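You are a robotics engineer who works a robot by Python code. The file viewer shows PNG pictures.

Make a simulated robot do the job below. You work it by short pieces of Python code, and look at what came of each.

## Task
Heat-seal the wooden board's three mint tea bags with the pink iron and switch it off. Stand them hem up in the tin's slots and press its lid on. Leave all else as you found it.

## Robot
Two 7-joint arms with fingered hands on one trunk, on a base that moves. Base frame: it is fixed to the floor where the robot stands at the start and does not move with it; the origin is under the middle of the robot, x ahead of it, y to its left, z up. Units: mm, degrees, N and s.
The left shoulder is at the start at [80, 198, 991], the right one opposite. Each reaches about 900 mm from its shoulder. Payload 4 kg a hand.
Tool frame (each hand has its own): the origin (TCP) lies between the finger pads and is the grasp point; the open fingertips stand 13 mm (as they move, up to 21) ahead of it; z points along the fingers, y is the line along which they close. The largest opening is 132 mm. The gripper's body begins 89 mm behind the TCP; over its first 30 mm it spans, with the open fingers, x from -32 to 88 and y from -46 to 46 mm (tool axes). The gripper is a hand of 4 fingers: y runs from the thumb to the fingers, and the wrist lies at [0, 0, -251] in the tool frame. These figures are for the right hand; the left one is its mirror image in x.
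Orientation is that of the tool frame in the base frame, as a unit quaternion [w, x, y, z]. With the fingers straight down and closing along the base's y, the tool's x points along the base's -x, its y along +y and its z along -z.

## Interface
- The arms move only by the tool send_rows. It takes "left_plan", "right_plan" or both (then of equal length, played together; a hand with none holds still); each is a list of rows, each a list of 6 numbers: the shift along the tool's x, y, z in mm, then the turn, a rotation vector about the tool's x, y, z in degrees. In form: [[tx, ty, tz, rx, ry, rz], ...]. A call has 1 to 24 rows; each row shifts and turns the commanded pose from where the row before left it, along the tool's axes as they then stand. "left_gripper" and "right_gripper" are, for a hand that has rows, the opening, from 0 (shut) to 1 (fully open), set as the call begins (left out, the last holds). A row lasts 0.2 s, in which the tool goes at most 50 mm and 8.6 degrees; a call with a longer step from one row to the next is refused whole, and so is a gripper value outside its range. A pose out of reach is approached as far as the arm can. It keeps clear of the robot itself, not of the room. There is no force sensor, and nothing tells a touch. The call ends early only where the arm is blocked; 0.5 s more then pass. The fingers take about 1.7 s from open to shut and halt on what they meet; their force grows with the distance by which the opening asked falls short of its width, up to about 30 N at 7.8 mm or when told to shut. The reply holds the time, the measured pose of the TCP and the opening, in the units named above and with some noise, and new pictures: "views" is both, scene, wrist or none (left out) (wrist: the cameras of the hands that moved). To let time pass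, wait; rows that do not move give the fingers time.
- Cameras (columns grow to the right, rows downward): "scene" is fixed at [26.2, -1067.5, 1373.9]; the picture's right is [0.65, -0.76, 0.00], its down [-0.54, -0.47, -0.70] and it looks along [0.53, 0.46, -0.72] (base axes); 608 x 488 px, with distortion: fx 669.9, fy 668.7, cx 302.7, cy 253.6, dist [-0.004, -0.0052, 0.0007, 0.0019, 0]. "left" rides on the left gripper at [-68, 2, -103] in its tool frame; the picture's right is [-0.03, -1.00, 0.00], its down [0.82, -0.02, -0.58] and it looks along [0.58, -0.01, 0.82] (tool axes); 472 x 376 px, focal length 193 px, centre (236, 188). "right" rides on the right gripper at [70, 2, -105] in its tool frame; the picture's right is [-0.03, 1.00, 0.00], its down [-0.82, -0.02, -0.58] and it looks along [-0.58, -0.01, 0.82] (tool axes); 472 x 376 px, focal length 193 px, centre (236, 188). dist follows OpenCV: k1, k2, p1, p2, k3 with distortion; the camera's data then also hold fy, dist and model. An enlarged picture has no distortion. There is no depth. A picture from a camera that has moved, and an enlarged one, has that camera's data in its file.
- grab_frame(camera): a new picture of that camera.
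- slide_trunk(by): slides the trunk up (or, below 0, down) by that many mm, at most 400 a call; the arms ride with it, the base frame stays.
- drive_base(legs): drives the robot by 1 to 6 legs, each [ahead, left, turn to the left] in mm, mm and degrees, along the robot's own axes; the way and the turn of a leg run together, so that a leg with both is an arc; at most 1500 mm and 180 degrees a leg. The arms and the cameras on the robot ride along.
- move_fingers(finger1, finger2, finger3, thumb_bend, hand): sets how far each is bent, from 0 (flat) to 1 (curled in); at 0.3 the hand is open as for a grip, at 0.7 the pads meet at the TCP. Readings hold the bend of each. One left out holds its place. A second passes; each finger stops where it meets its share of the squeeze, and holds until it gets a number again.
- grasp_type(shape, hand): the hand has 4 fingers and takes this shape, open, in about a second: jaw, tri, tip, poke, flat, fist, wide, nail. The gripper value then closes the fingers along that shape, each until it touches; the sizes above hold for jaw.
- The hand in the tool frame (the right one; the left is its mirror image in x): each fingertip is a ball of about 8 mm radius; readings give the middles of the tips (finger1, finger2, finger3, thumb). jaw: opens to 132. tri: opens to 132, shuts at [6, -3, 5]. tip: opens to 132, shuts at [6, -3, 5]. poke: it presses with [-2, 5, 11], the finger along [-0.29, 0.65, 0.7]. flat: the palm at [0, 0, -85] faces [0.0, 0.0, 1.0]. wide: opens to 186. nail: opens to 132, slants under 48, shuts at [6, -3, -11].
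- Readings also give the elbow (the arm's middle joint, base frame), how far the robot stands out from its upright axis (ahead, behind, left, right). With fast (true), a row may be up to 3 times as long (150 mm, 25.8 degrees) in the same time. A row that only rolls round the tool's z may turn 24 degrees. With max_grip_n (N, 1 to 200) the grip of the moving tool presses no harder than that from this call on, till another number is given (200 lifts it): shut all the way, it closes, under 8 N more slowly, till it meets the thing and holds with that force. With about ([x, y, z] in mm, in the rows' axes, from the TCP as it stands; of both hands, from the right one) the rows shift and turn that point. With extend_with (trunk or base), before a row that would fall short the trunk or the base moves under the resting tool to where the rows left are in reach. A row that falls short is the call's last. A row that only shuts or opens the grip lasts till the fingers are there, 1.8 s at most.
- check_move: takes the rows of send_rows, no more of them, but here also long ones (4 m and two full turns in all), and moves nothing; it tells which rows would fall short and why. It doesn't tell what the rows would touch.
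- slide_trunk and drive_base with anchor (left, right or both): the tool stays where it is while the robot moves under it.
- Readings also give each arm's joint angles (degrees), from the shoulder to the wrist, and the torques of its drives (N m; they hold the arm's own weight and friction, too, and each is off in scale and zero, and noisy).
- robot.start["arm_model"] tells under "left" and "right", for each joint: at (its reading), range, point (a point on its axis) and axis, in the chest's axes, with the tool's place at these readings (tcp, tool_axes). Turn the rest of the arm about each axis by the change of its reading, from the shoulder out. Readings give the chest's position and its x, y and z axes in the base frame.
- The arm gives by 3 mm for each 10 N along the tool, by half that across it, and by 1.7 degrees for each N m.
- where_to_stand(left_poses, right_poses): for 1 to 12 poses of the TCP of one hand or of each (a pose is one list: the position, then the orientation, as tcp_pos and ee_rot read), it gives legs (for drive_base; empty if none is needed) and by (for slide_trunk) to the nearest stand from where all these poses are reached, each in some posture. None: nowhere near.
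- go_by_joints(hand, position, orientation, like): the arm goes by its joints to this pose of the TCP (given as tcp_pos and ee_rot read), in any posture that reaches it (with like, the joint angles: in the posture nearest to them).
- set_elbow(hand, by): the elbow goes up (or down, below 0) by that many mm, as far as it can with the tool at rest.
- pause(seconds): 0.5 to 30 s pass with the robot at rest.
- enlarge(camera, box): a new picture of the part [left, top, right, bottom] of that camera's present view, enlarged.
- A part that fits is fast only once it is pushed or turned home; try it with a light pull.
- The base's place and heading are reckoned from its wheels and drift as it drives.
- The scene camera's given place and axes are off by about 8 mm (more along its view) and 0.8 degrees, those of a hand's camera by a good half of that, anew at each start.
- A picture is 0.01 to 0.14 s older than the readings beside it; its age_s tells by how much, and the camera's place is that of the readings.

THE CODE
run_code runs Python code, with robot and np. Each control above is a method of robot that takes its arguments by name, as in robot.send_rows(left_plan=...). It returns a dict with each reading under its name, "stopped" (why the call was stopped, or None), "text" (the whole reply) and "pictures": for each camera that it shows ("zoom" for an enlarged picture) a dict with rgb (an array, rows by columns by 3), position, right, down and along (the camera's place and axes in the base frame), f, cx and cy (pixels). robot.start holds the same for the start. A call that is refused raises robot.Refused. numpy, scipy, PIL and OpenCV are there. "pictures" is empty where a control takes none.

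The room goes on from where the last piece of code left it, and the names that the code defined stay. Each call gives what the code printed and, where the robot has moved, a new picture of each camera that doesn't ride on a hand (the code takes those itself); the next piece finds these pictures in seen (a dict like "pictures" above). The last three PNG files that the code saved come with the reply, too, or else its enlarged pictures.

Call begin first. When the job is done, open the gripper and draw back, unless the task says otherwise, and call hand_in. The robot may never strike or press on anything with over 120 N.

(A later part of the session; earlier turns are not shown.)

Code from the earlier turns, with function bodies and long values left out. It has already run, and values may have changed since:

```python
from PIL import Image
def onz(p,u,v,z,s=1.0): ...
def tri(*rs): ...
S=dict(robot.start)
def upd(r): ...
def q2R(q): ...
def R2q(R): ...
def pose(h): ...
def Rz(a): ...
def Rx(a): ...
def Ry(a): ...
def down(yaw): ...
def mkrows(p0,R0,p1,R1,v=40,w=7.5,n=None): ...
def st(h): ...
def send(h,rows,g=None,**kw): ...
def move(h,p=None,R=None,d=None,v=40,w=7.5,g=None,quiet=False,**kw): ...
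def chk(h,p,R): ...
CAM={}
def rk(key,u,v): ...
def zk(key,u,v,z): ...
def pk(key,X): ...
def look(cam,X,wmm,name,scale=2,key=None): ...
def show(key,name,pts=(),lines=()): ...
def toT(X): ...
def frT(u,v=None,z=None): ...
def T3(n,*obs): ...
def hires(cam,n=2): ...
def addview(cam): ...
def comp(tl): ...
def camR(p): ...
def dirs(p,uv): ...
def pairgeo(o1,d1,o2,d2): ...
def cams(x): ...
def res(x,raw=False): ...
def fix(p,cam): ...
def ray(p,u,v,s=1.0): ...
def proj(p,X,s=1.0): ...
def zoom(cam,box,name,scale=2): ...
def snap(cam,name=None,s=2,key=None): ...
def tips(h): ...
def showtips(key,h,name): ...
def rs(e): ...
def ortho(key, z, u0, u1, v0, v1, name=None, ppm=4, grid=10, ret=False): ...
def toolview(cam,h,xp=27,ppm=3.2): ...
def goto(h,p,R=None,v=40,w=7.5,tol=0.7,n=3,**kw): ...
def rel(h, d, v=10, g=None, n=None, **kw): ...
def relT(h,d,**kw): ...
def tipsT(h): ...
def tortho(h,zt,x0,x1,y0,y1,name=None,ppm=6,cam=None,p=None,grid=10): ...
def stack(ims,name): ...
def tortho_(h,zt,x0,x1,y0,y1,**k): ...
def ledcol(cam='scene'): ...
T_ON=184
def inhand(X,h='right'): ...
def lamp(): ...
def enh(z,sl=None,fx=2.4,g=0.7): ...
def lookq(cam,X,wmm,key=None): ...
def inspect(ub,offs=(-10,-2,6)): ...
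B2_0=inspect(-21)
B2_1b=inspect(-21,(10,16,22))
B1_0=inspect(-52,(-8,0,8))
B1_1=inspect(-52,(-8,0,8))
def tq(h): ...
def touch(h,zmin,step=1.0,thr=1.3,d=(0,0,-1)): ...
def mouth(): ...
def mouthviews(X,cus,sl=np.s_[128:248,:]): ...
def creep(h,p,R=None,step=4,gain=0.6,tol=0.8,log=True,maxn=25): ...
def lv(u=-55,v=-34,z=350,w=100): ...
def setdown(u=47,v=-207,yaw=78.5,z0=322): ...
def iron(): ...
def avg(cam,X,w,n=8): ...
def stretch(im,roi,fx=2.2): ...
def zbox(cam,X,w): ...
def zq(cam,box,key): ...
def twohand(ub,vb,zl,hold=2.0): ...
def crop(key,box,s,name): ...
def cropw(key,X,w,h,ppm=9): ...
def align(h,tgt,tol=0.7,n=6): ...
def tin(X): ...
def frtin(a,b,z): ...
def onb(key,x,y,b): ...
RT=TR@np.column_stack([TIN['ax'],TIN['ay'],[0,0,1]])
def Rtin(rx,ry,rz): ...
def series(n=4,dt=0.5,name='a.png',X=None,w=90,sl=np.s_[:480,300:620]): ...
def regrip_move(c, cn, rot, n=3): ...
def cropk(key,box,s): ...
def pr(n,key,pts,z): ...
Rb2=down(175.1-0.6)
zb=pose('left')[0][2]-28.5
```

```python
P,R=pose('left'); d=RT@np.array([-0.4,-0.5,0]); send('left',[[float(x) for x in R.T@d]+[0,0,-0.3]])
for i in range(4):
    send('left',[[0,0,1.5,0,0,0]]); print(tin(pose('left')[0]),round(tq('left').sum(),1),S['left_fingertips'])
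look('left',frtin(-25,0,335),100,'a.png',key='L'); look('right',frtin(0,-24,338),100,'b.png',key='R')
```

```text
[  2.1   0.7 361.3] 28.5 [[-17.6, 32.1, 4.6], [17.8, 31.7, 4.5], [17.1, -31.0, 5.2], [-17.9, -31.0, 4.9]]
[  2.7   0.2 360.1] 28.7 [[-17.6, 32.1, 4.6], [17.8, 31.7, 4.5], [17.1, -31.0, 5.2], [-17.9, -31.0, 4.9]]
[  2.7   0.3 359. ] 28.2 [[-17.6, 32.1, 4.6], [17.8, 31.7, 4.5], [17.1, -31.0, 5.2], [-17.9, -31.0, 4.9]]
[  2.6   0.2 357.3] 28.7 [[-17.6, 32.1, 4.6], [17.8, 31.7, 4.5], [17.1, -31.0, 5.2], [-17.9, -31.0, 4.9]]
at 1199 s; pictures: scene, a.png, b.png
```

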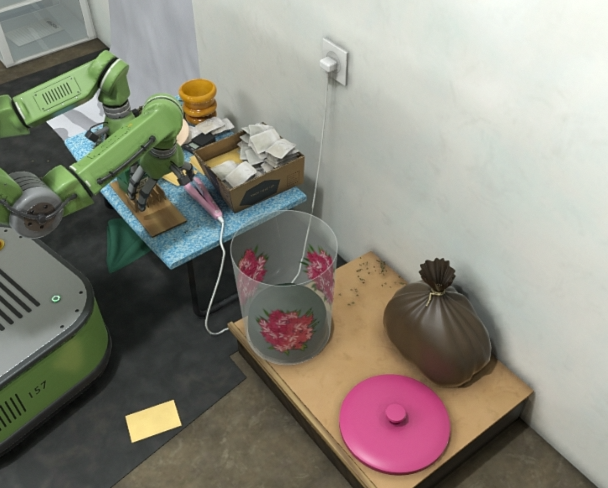

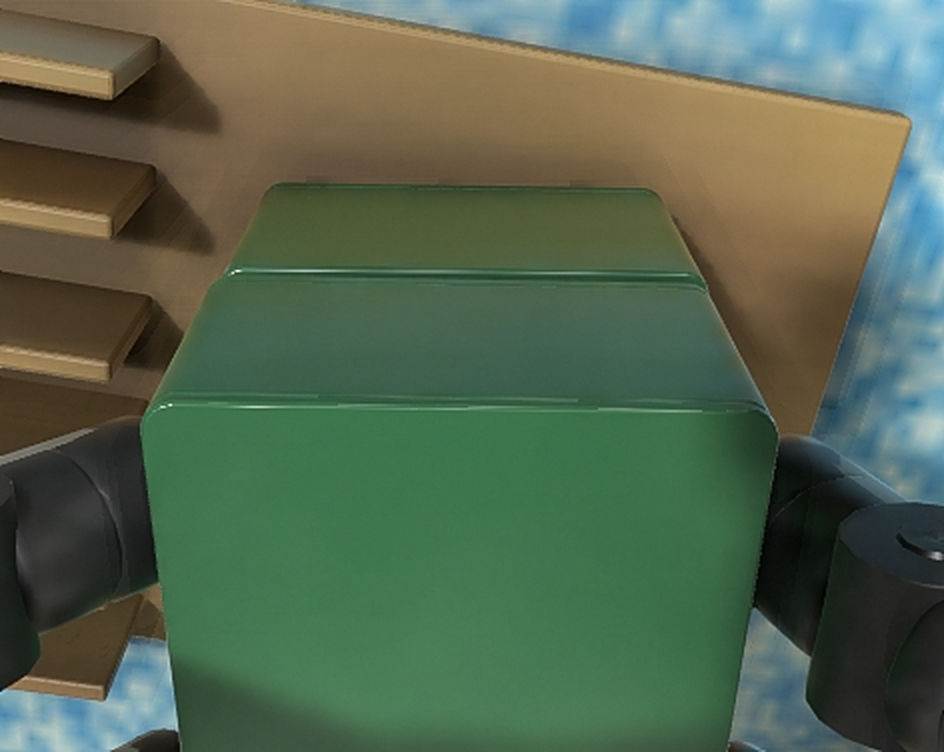

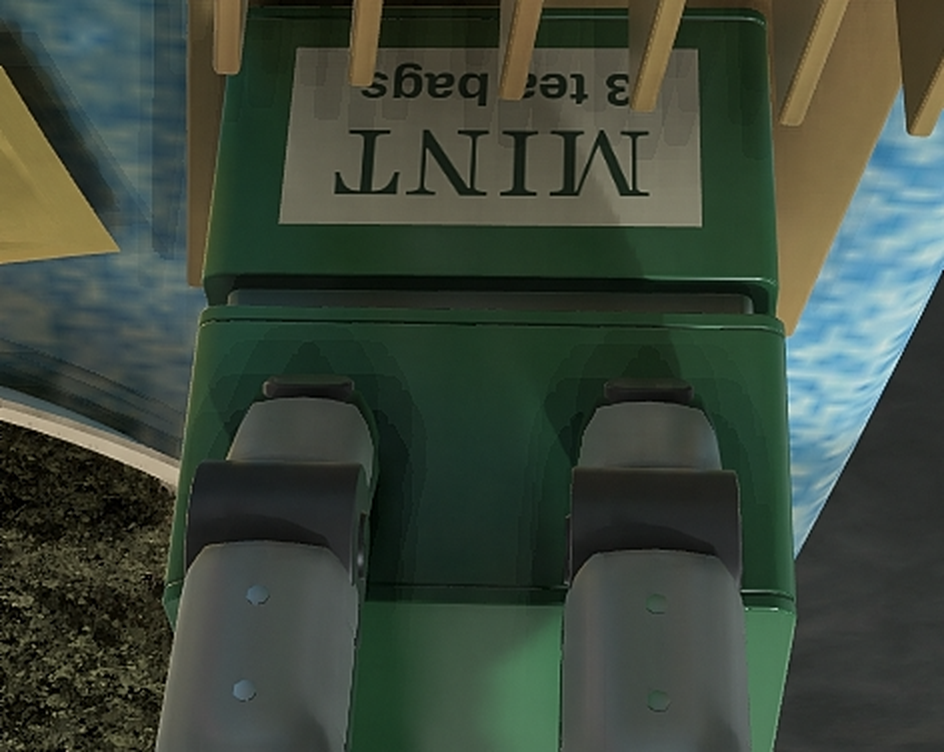

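```python
import inspect
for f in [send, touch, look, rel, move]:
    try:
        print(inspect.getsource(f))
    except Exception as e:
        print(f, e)
print(pose('left'))
print(tin(pose('left')[0]) if isinstance(pose('left'),tuple) else None)
print(tq('left').sum())
look('left',frtin(-25,0,335),100,'l1')
look('right',frtin(0,-24,338),100,'r1')
look('scene',frtin(0,0,338),160,'s1',scale=1.6)
```

```text
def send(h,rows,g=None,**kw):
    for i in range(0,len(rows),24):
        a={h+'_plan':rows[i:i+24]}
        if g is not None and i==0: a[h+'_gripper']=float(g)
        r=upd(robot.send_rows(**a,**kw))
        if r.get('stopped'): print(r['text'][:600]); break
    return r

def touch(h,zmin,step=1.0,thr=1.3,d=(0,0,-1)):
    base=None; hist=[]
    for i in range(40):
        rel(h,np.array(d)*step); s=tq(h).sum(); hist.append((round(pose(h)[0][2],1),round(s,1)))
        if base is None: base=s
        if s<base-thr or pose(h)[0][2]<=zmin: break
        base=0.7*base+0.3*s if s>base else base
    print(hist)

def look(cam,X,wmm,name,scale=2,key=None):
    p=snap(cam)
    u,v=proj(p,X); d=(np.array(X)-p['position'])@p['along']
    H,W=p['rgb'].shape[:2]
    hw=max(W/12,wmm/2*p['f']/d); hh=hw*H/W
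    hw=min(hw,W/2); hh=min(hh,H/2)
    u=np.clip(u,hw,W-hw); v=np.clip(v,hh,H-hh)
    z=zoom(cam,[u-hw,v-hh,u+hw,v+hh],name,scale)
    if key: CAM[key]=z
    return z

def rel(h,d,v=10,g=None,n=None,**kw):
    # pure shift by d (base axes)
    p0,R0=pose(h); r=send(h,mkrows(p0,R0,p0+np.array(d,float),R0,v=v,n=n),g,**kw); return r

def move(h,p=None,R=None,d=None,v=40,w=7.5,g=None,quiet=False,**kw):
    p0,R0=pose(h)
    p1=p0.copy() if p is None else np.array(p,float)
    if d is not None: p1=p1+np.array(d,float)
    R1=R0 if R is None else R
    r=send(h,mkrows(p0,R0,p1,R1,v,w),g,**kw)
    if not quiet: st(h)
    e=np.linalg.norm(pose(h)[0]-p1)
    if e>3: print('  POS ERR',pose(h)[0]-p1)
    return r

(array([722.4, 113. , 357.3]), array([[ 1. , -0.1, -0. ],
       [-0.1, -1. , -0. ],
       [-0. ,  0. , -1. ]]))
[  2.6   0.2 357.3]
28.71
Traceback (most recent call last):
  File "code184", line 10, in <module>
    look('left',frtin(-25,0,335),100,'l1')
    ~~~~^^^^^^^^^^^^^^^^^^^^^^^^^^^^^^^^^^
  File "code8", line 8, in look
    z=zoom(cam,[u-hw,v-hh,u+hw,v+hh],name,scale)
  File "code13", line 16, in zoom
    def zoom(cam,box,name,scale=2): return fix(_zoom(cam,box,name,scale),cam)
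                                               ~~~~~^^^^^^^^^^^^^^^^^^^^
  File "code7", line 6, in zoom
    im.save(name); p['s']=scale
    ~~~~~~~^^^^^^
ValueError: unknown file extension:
at 1199 s; pictures: 2294_zoom.png
```

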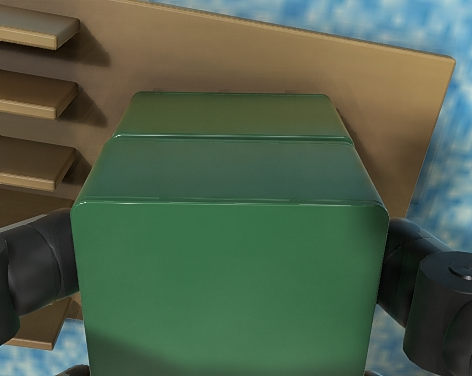

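```python
look('left',frtin(-25,0,335),100,'l1.png')
look('right',frtin(0,-24,338),100,'r1.png')
look('scene',frtin(0,0,338),160,'s1.png',scale=1.6)
print(tips('left'))
```

```text
[[701.7  82.8 352.8]
 [737.   79.7 352.8]
 [742.4 142.2 352. ]
 [707.6 145.6 352.4]]
at 1199 s; pictures: l1.png, r1.png, s1.png
```

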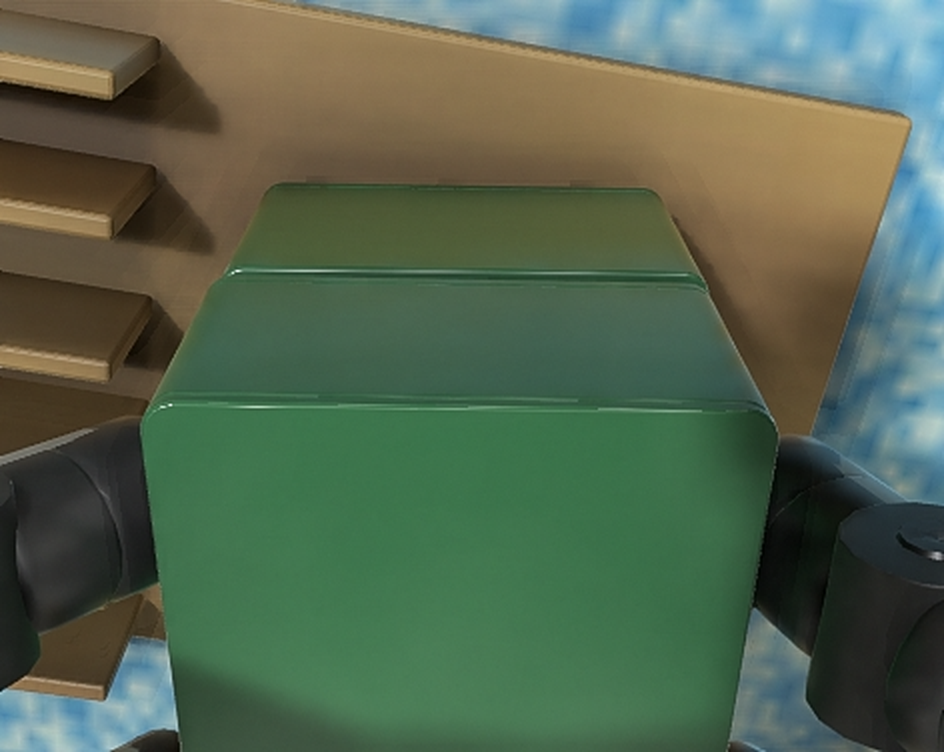

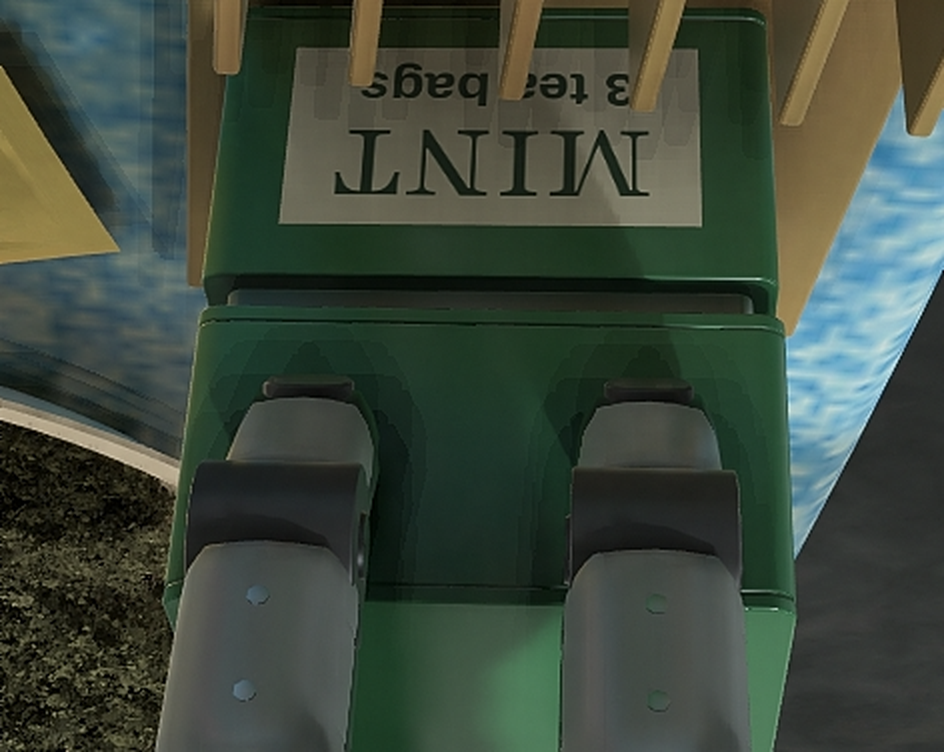

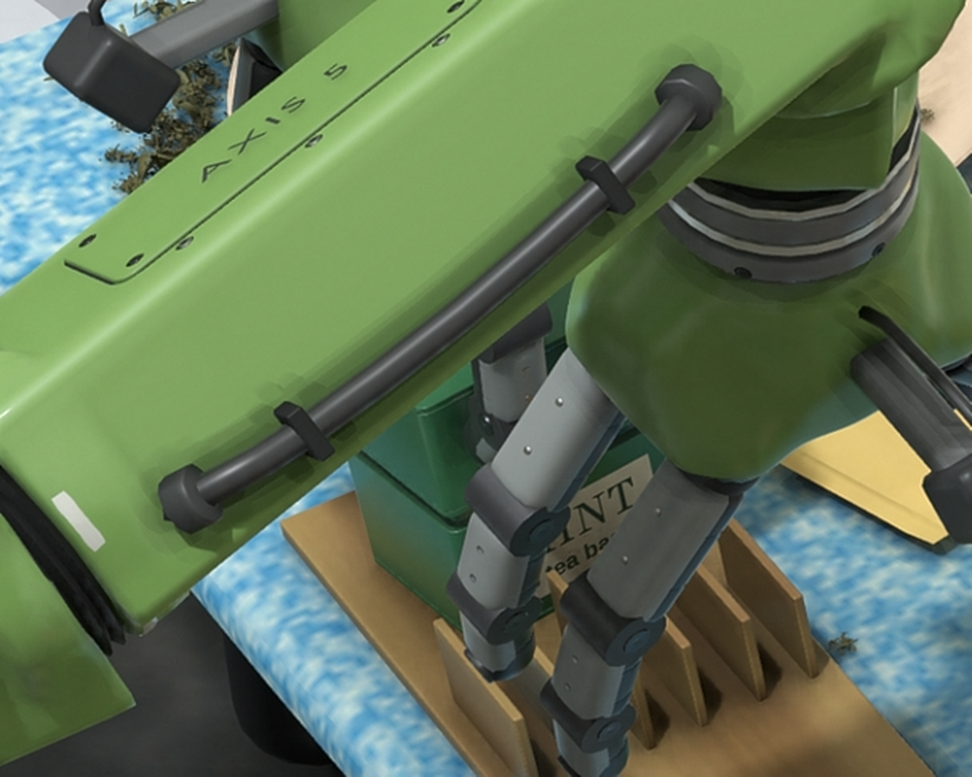

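```python
for i in range(4):
    send('left',[[0,0,1.2,0,0,0]])
    print(tin(pose('left')[0]), tq('left').sum())
look('left',frtin(-25,0,335),100,'l1.png')
look('right',frtin(0,-24,338),100,'r1.png')
```

```text
[  3.1   0.5 355.2] 28.66
[  1.7   0.3 353.8] 27.98
[  1.7  -0.1 353. ] 28.199999999999996
[  3.2  -0.7 351.1] 26.299999999999997
at 1202 s; pictures: scene, l1.png, r1.png
```

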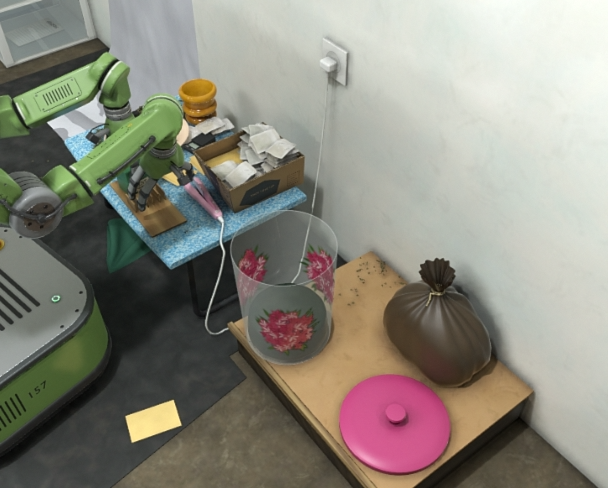

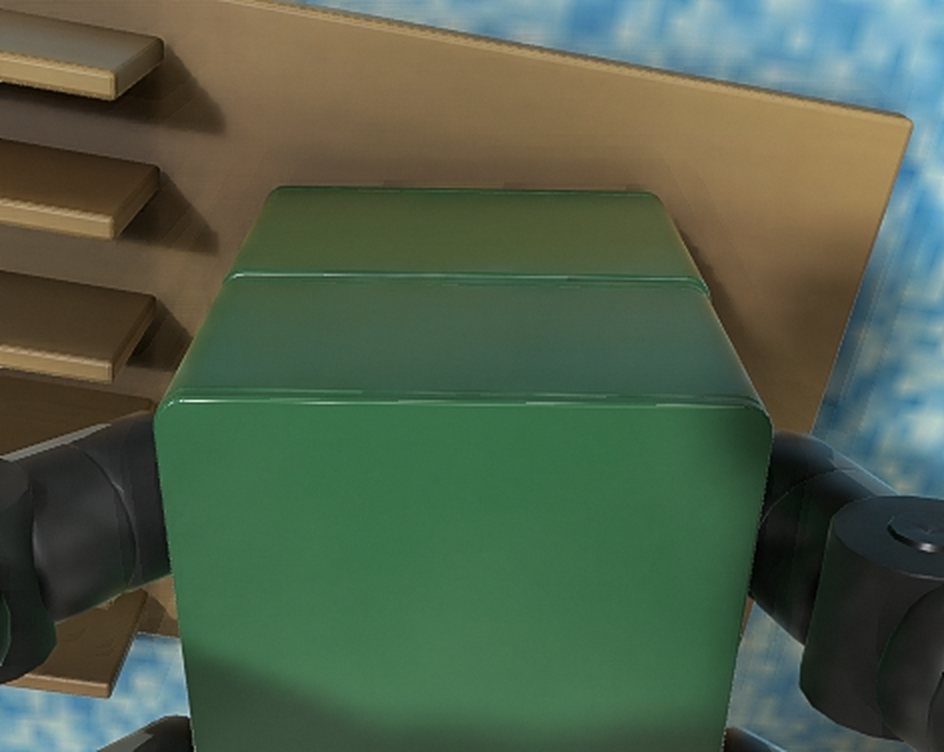

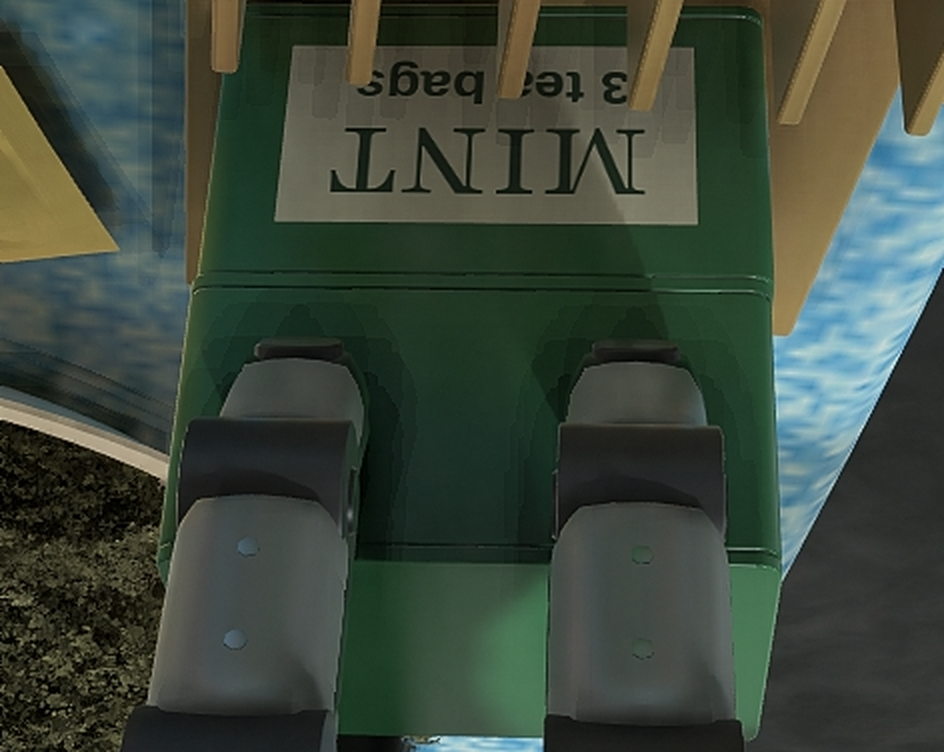

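```python
for n_ in ['B2_0','B2s_0','B2l_0','B2_1','B2_1b','B1_0','B1_1']:
    o=globals()[n_]
    print(n_, type(o), (o['rgb'].shape, toT(o['position'])) if isinstance(o,dict) else getattr(o,'shape',None))
for k,v in CAM.items():
    print(k, v['rgb'].shape, np.round(toT(v['position'])), round(v['f']))
print(T_ON)
```

```text
B2_0 <class 'numpy.ndarray'> (827, 870, 3)
B2s_0 <class 'numpy.ndarray'> (680, 851, 3)
B2l_0 <class 'numpy.ndarray'> (827, 378, 3)
B2_1 <class 'numpy.ndarray'> (827, 870, 3)
B2_1b <class 'numpy.ndarray'> (827, 870, 3)
B1_0 <class 'numpy.ndarray'> (827, 870, 3)
B1_1 <class 'numpy.ndarray'> (827, 870, 3)
A (376, 472, 3) [-106.  -23.  548.] 406
B (376, 472, 3) [  2. -21. 543.] 297
Bi (376, 472, 3) [  2. -21. 543.] 503
C (376, 472, 3) [  31. -170.  529.] 580
Ci (376, 472, 3) [  31. -170.  529.] 451
t1 (376, 472, 3) [-73.  77. 554.] 193
t2 (376, 472, 3) [ -35. -341.  588.] 193
S1 (486, 608, 3) [ -468. -1263.  1392.] 3004
S2 (486, 608, 3) [ -468. -1263.  1392.] 2252
z1 (486, 608, 3) [ -468. -1263.  1392.] 4056
z2 (486, 608, 3) [ -468. -1263.  1392.] 4992
z3 (486, 608, 3) [ -468. -1263.  1392.] 1201
D (376, 472, 3) [ 104. -111.  531.] 372
Df (376, 472, 3) [ 104. -111.  531.] 193
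E1 (376, 472, 3) [  72. -147.  518.] 1151
E (376, 472, 3) [  54. -196.  521.] 403
L (376, 472, 3) [-93.  34. 473.] 665
S (486, 608, 3) [ -468. -1263.  1392.] 4001
R (376, 472, 3) [  -3. -214.  465.] 1153
L1 (376, 472, 3) [-22. 167. 488.] 910
L2 (376, 472, 3) [-105.  -29.  515.] 980
L3 (376, 472, 3) [-226.  -31.  426.] 1151
Lc (376, 472, 3) [-65.  63. 465.] 723
Rc (376, 472, 3) [ -57. -186.  461.] 954
La (376, 472, 3) [-62.  56. 488.] 815
Ra (376, 472, 3) [ -58. -189.  464.] 954
a (376, 472, 3) [-66. -33. 510.] 1071
b (376, 472, 3) [-105.  -39.  513.] 1116
c (486, 608, 3) [ -468. -1263.  1392.] 3956
A2 (376, 472, 3) [-113.  -27.  560.] 772
B2 (376, 472, 3) [-15. -23. 560.] 580
z1b (486, 608, 3) [ -468. -1263.  1392.] 3974
R0 (376, 472, 3) [  -9. -180.  483.] 1138
184
at 1202 s; pictures: none, as the robot has not moved
```

```python
Image.fromarray(np.hstack([B2_0,B2_1b]).astype(np.uint8)).save('a.png')
Image.fromarray(np.hstack([B1_0,B1_1]).astype(np.uint8)).save('b.png')
def up(k,s=2): 
    im=Image.fromarray(CAM[k]['rgb'].astype(np.uint8)); return np.array(im.resize((944,752),Image.LANCZOS))
Image.fromarray(np.vstack([np.hstack([up('Lc'),up('Rc')]),np.hstack([up('La'),up('Ra')])])).save('c.png')
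```

```text
at 1202 s; pictures: a.png, b.png, c.png
```

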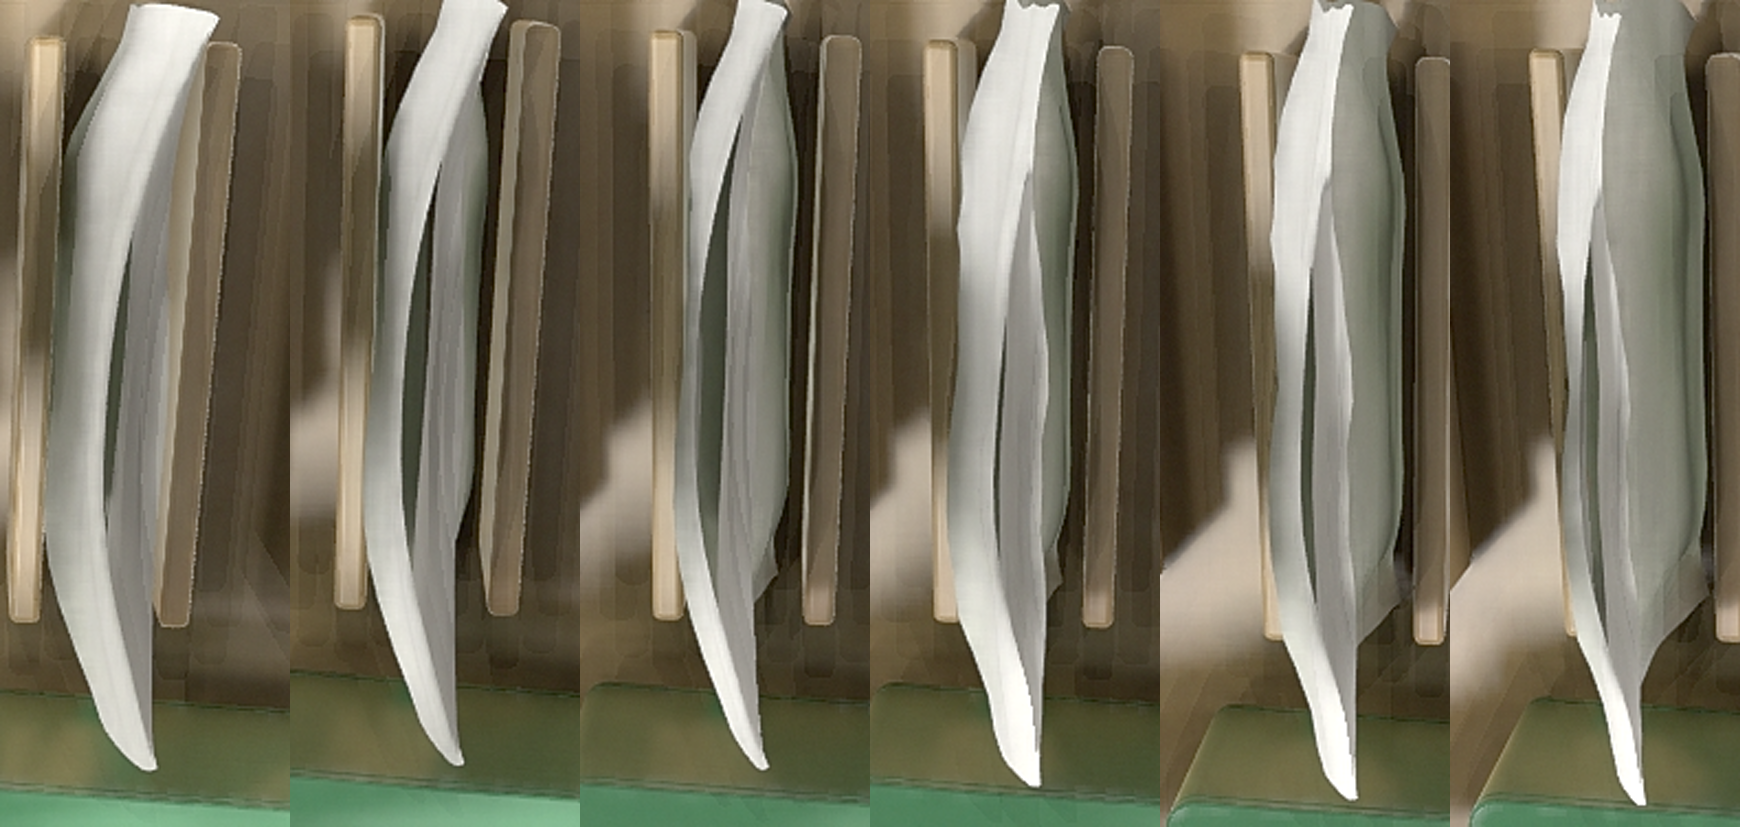

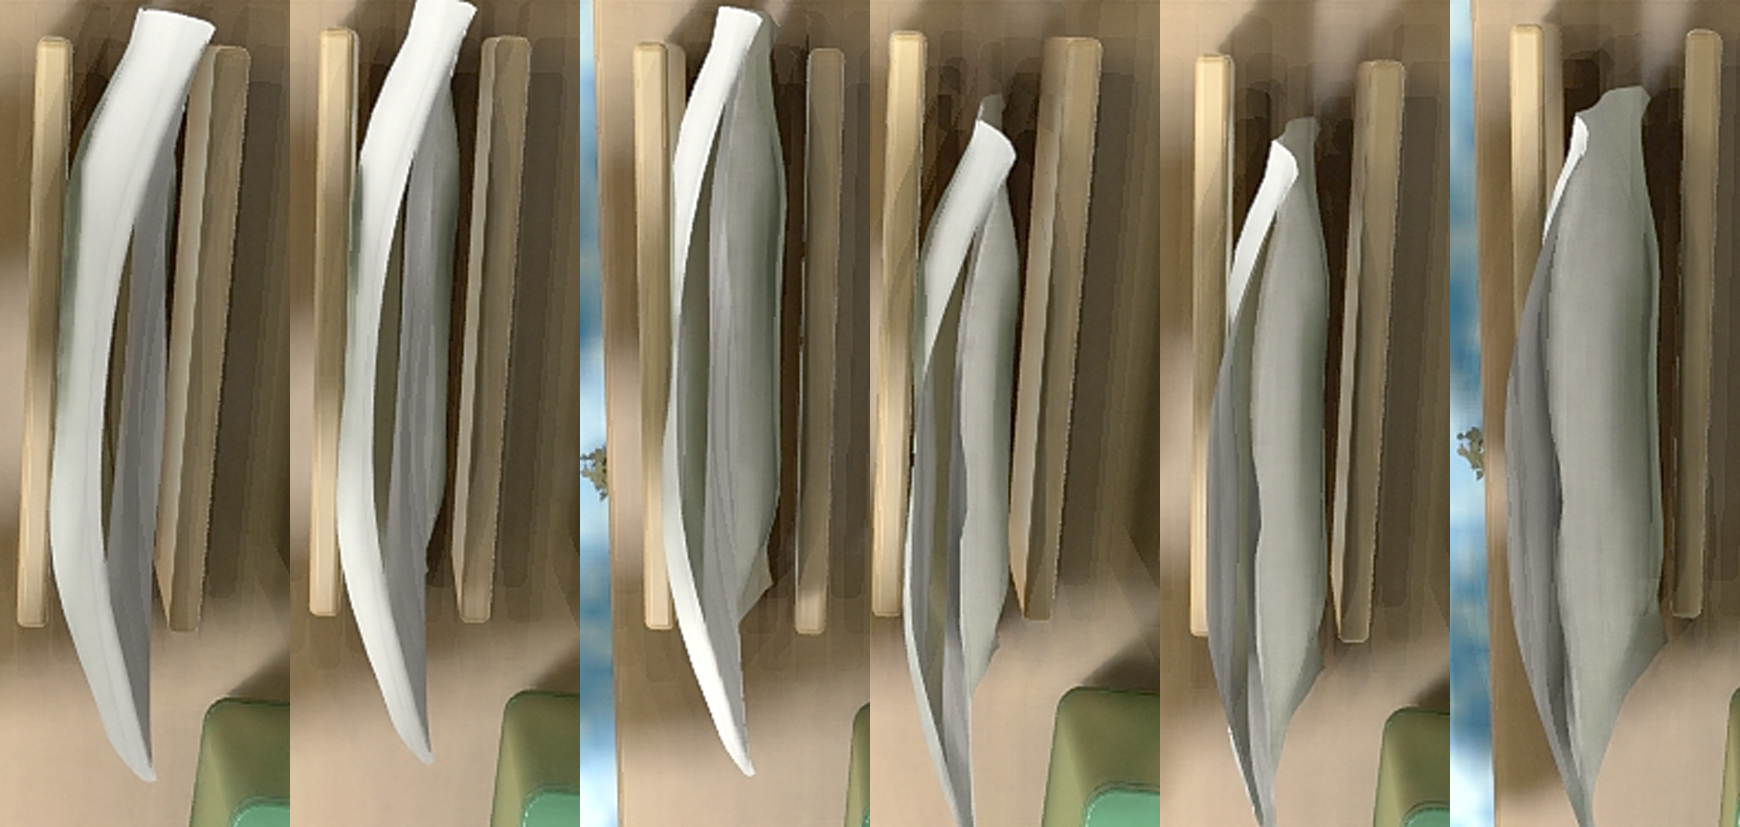

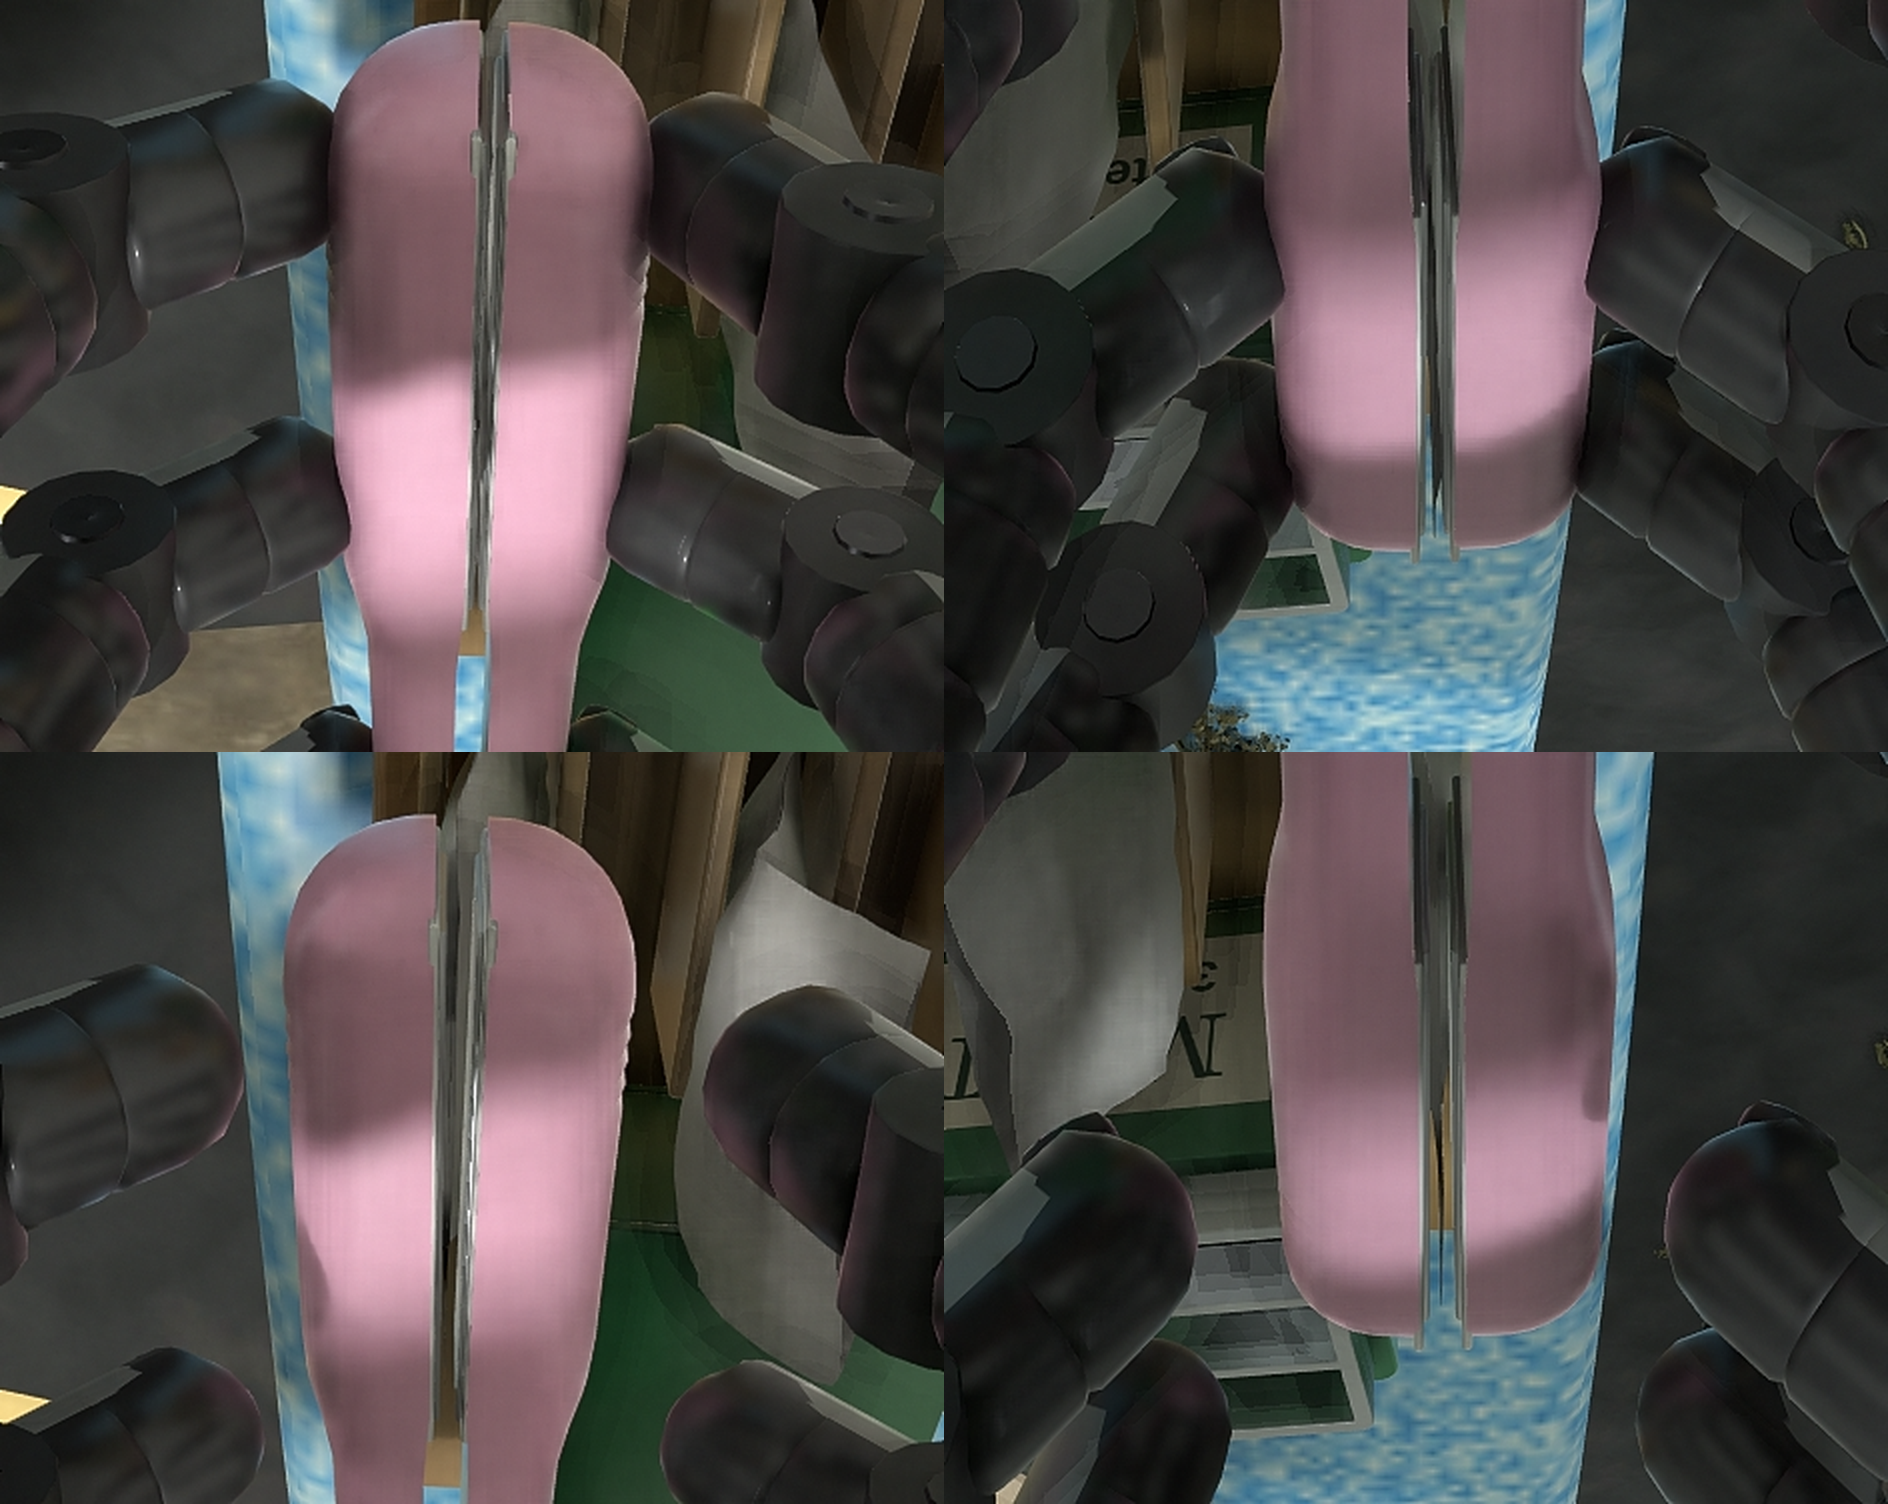

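```python
def up(k): 
    im=Image.fromarray(CAM[k]['rgb'].astype(np.uint8)); return np.array(im.resize((944,752),Image.LANCZOS))
Image.fromarray(np.vstack([np.hstack([up('A2'),up('B2')]),np.hstack([up('a'),up('b')])])).save('a.png')
Image.fromarray(np.vstack([np.hstack([up('L1'),up('L2')]),np.hstack([up('L3'),up('L')])])).save('b.png')
Image.fromarray(np.vstack([np.hstack([up('A'),up('B')]),np.hstack([up('Bi'),up('R0')])])).save('c.png')
```

```text
at 1202 s; pictures: a.png, b.png, c.png
```

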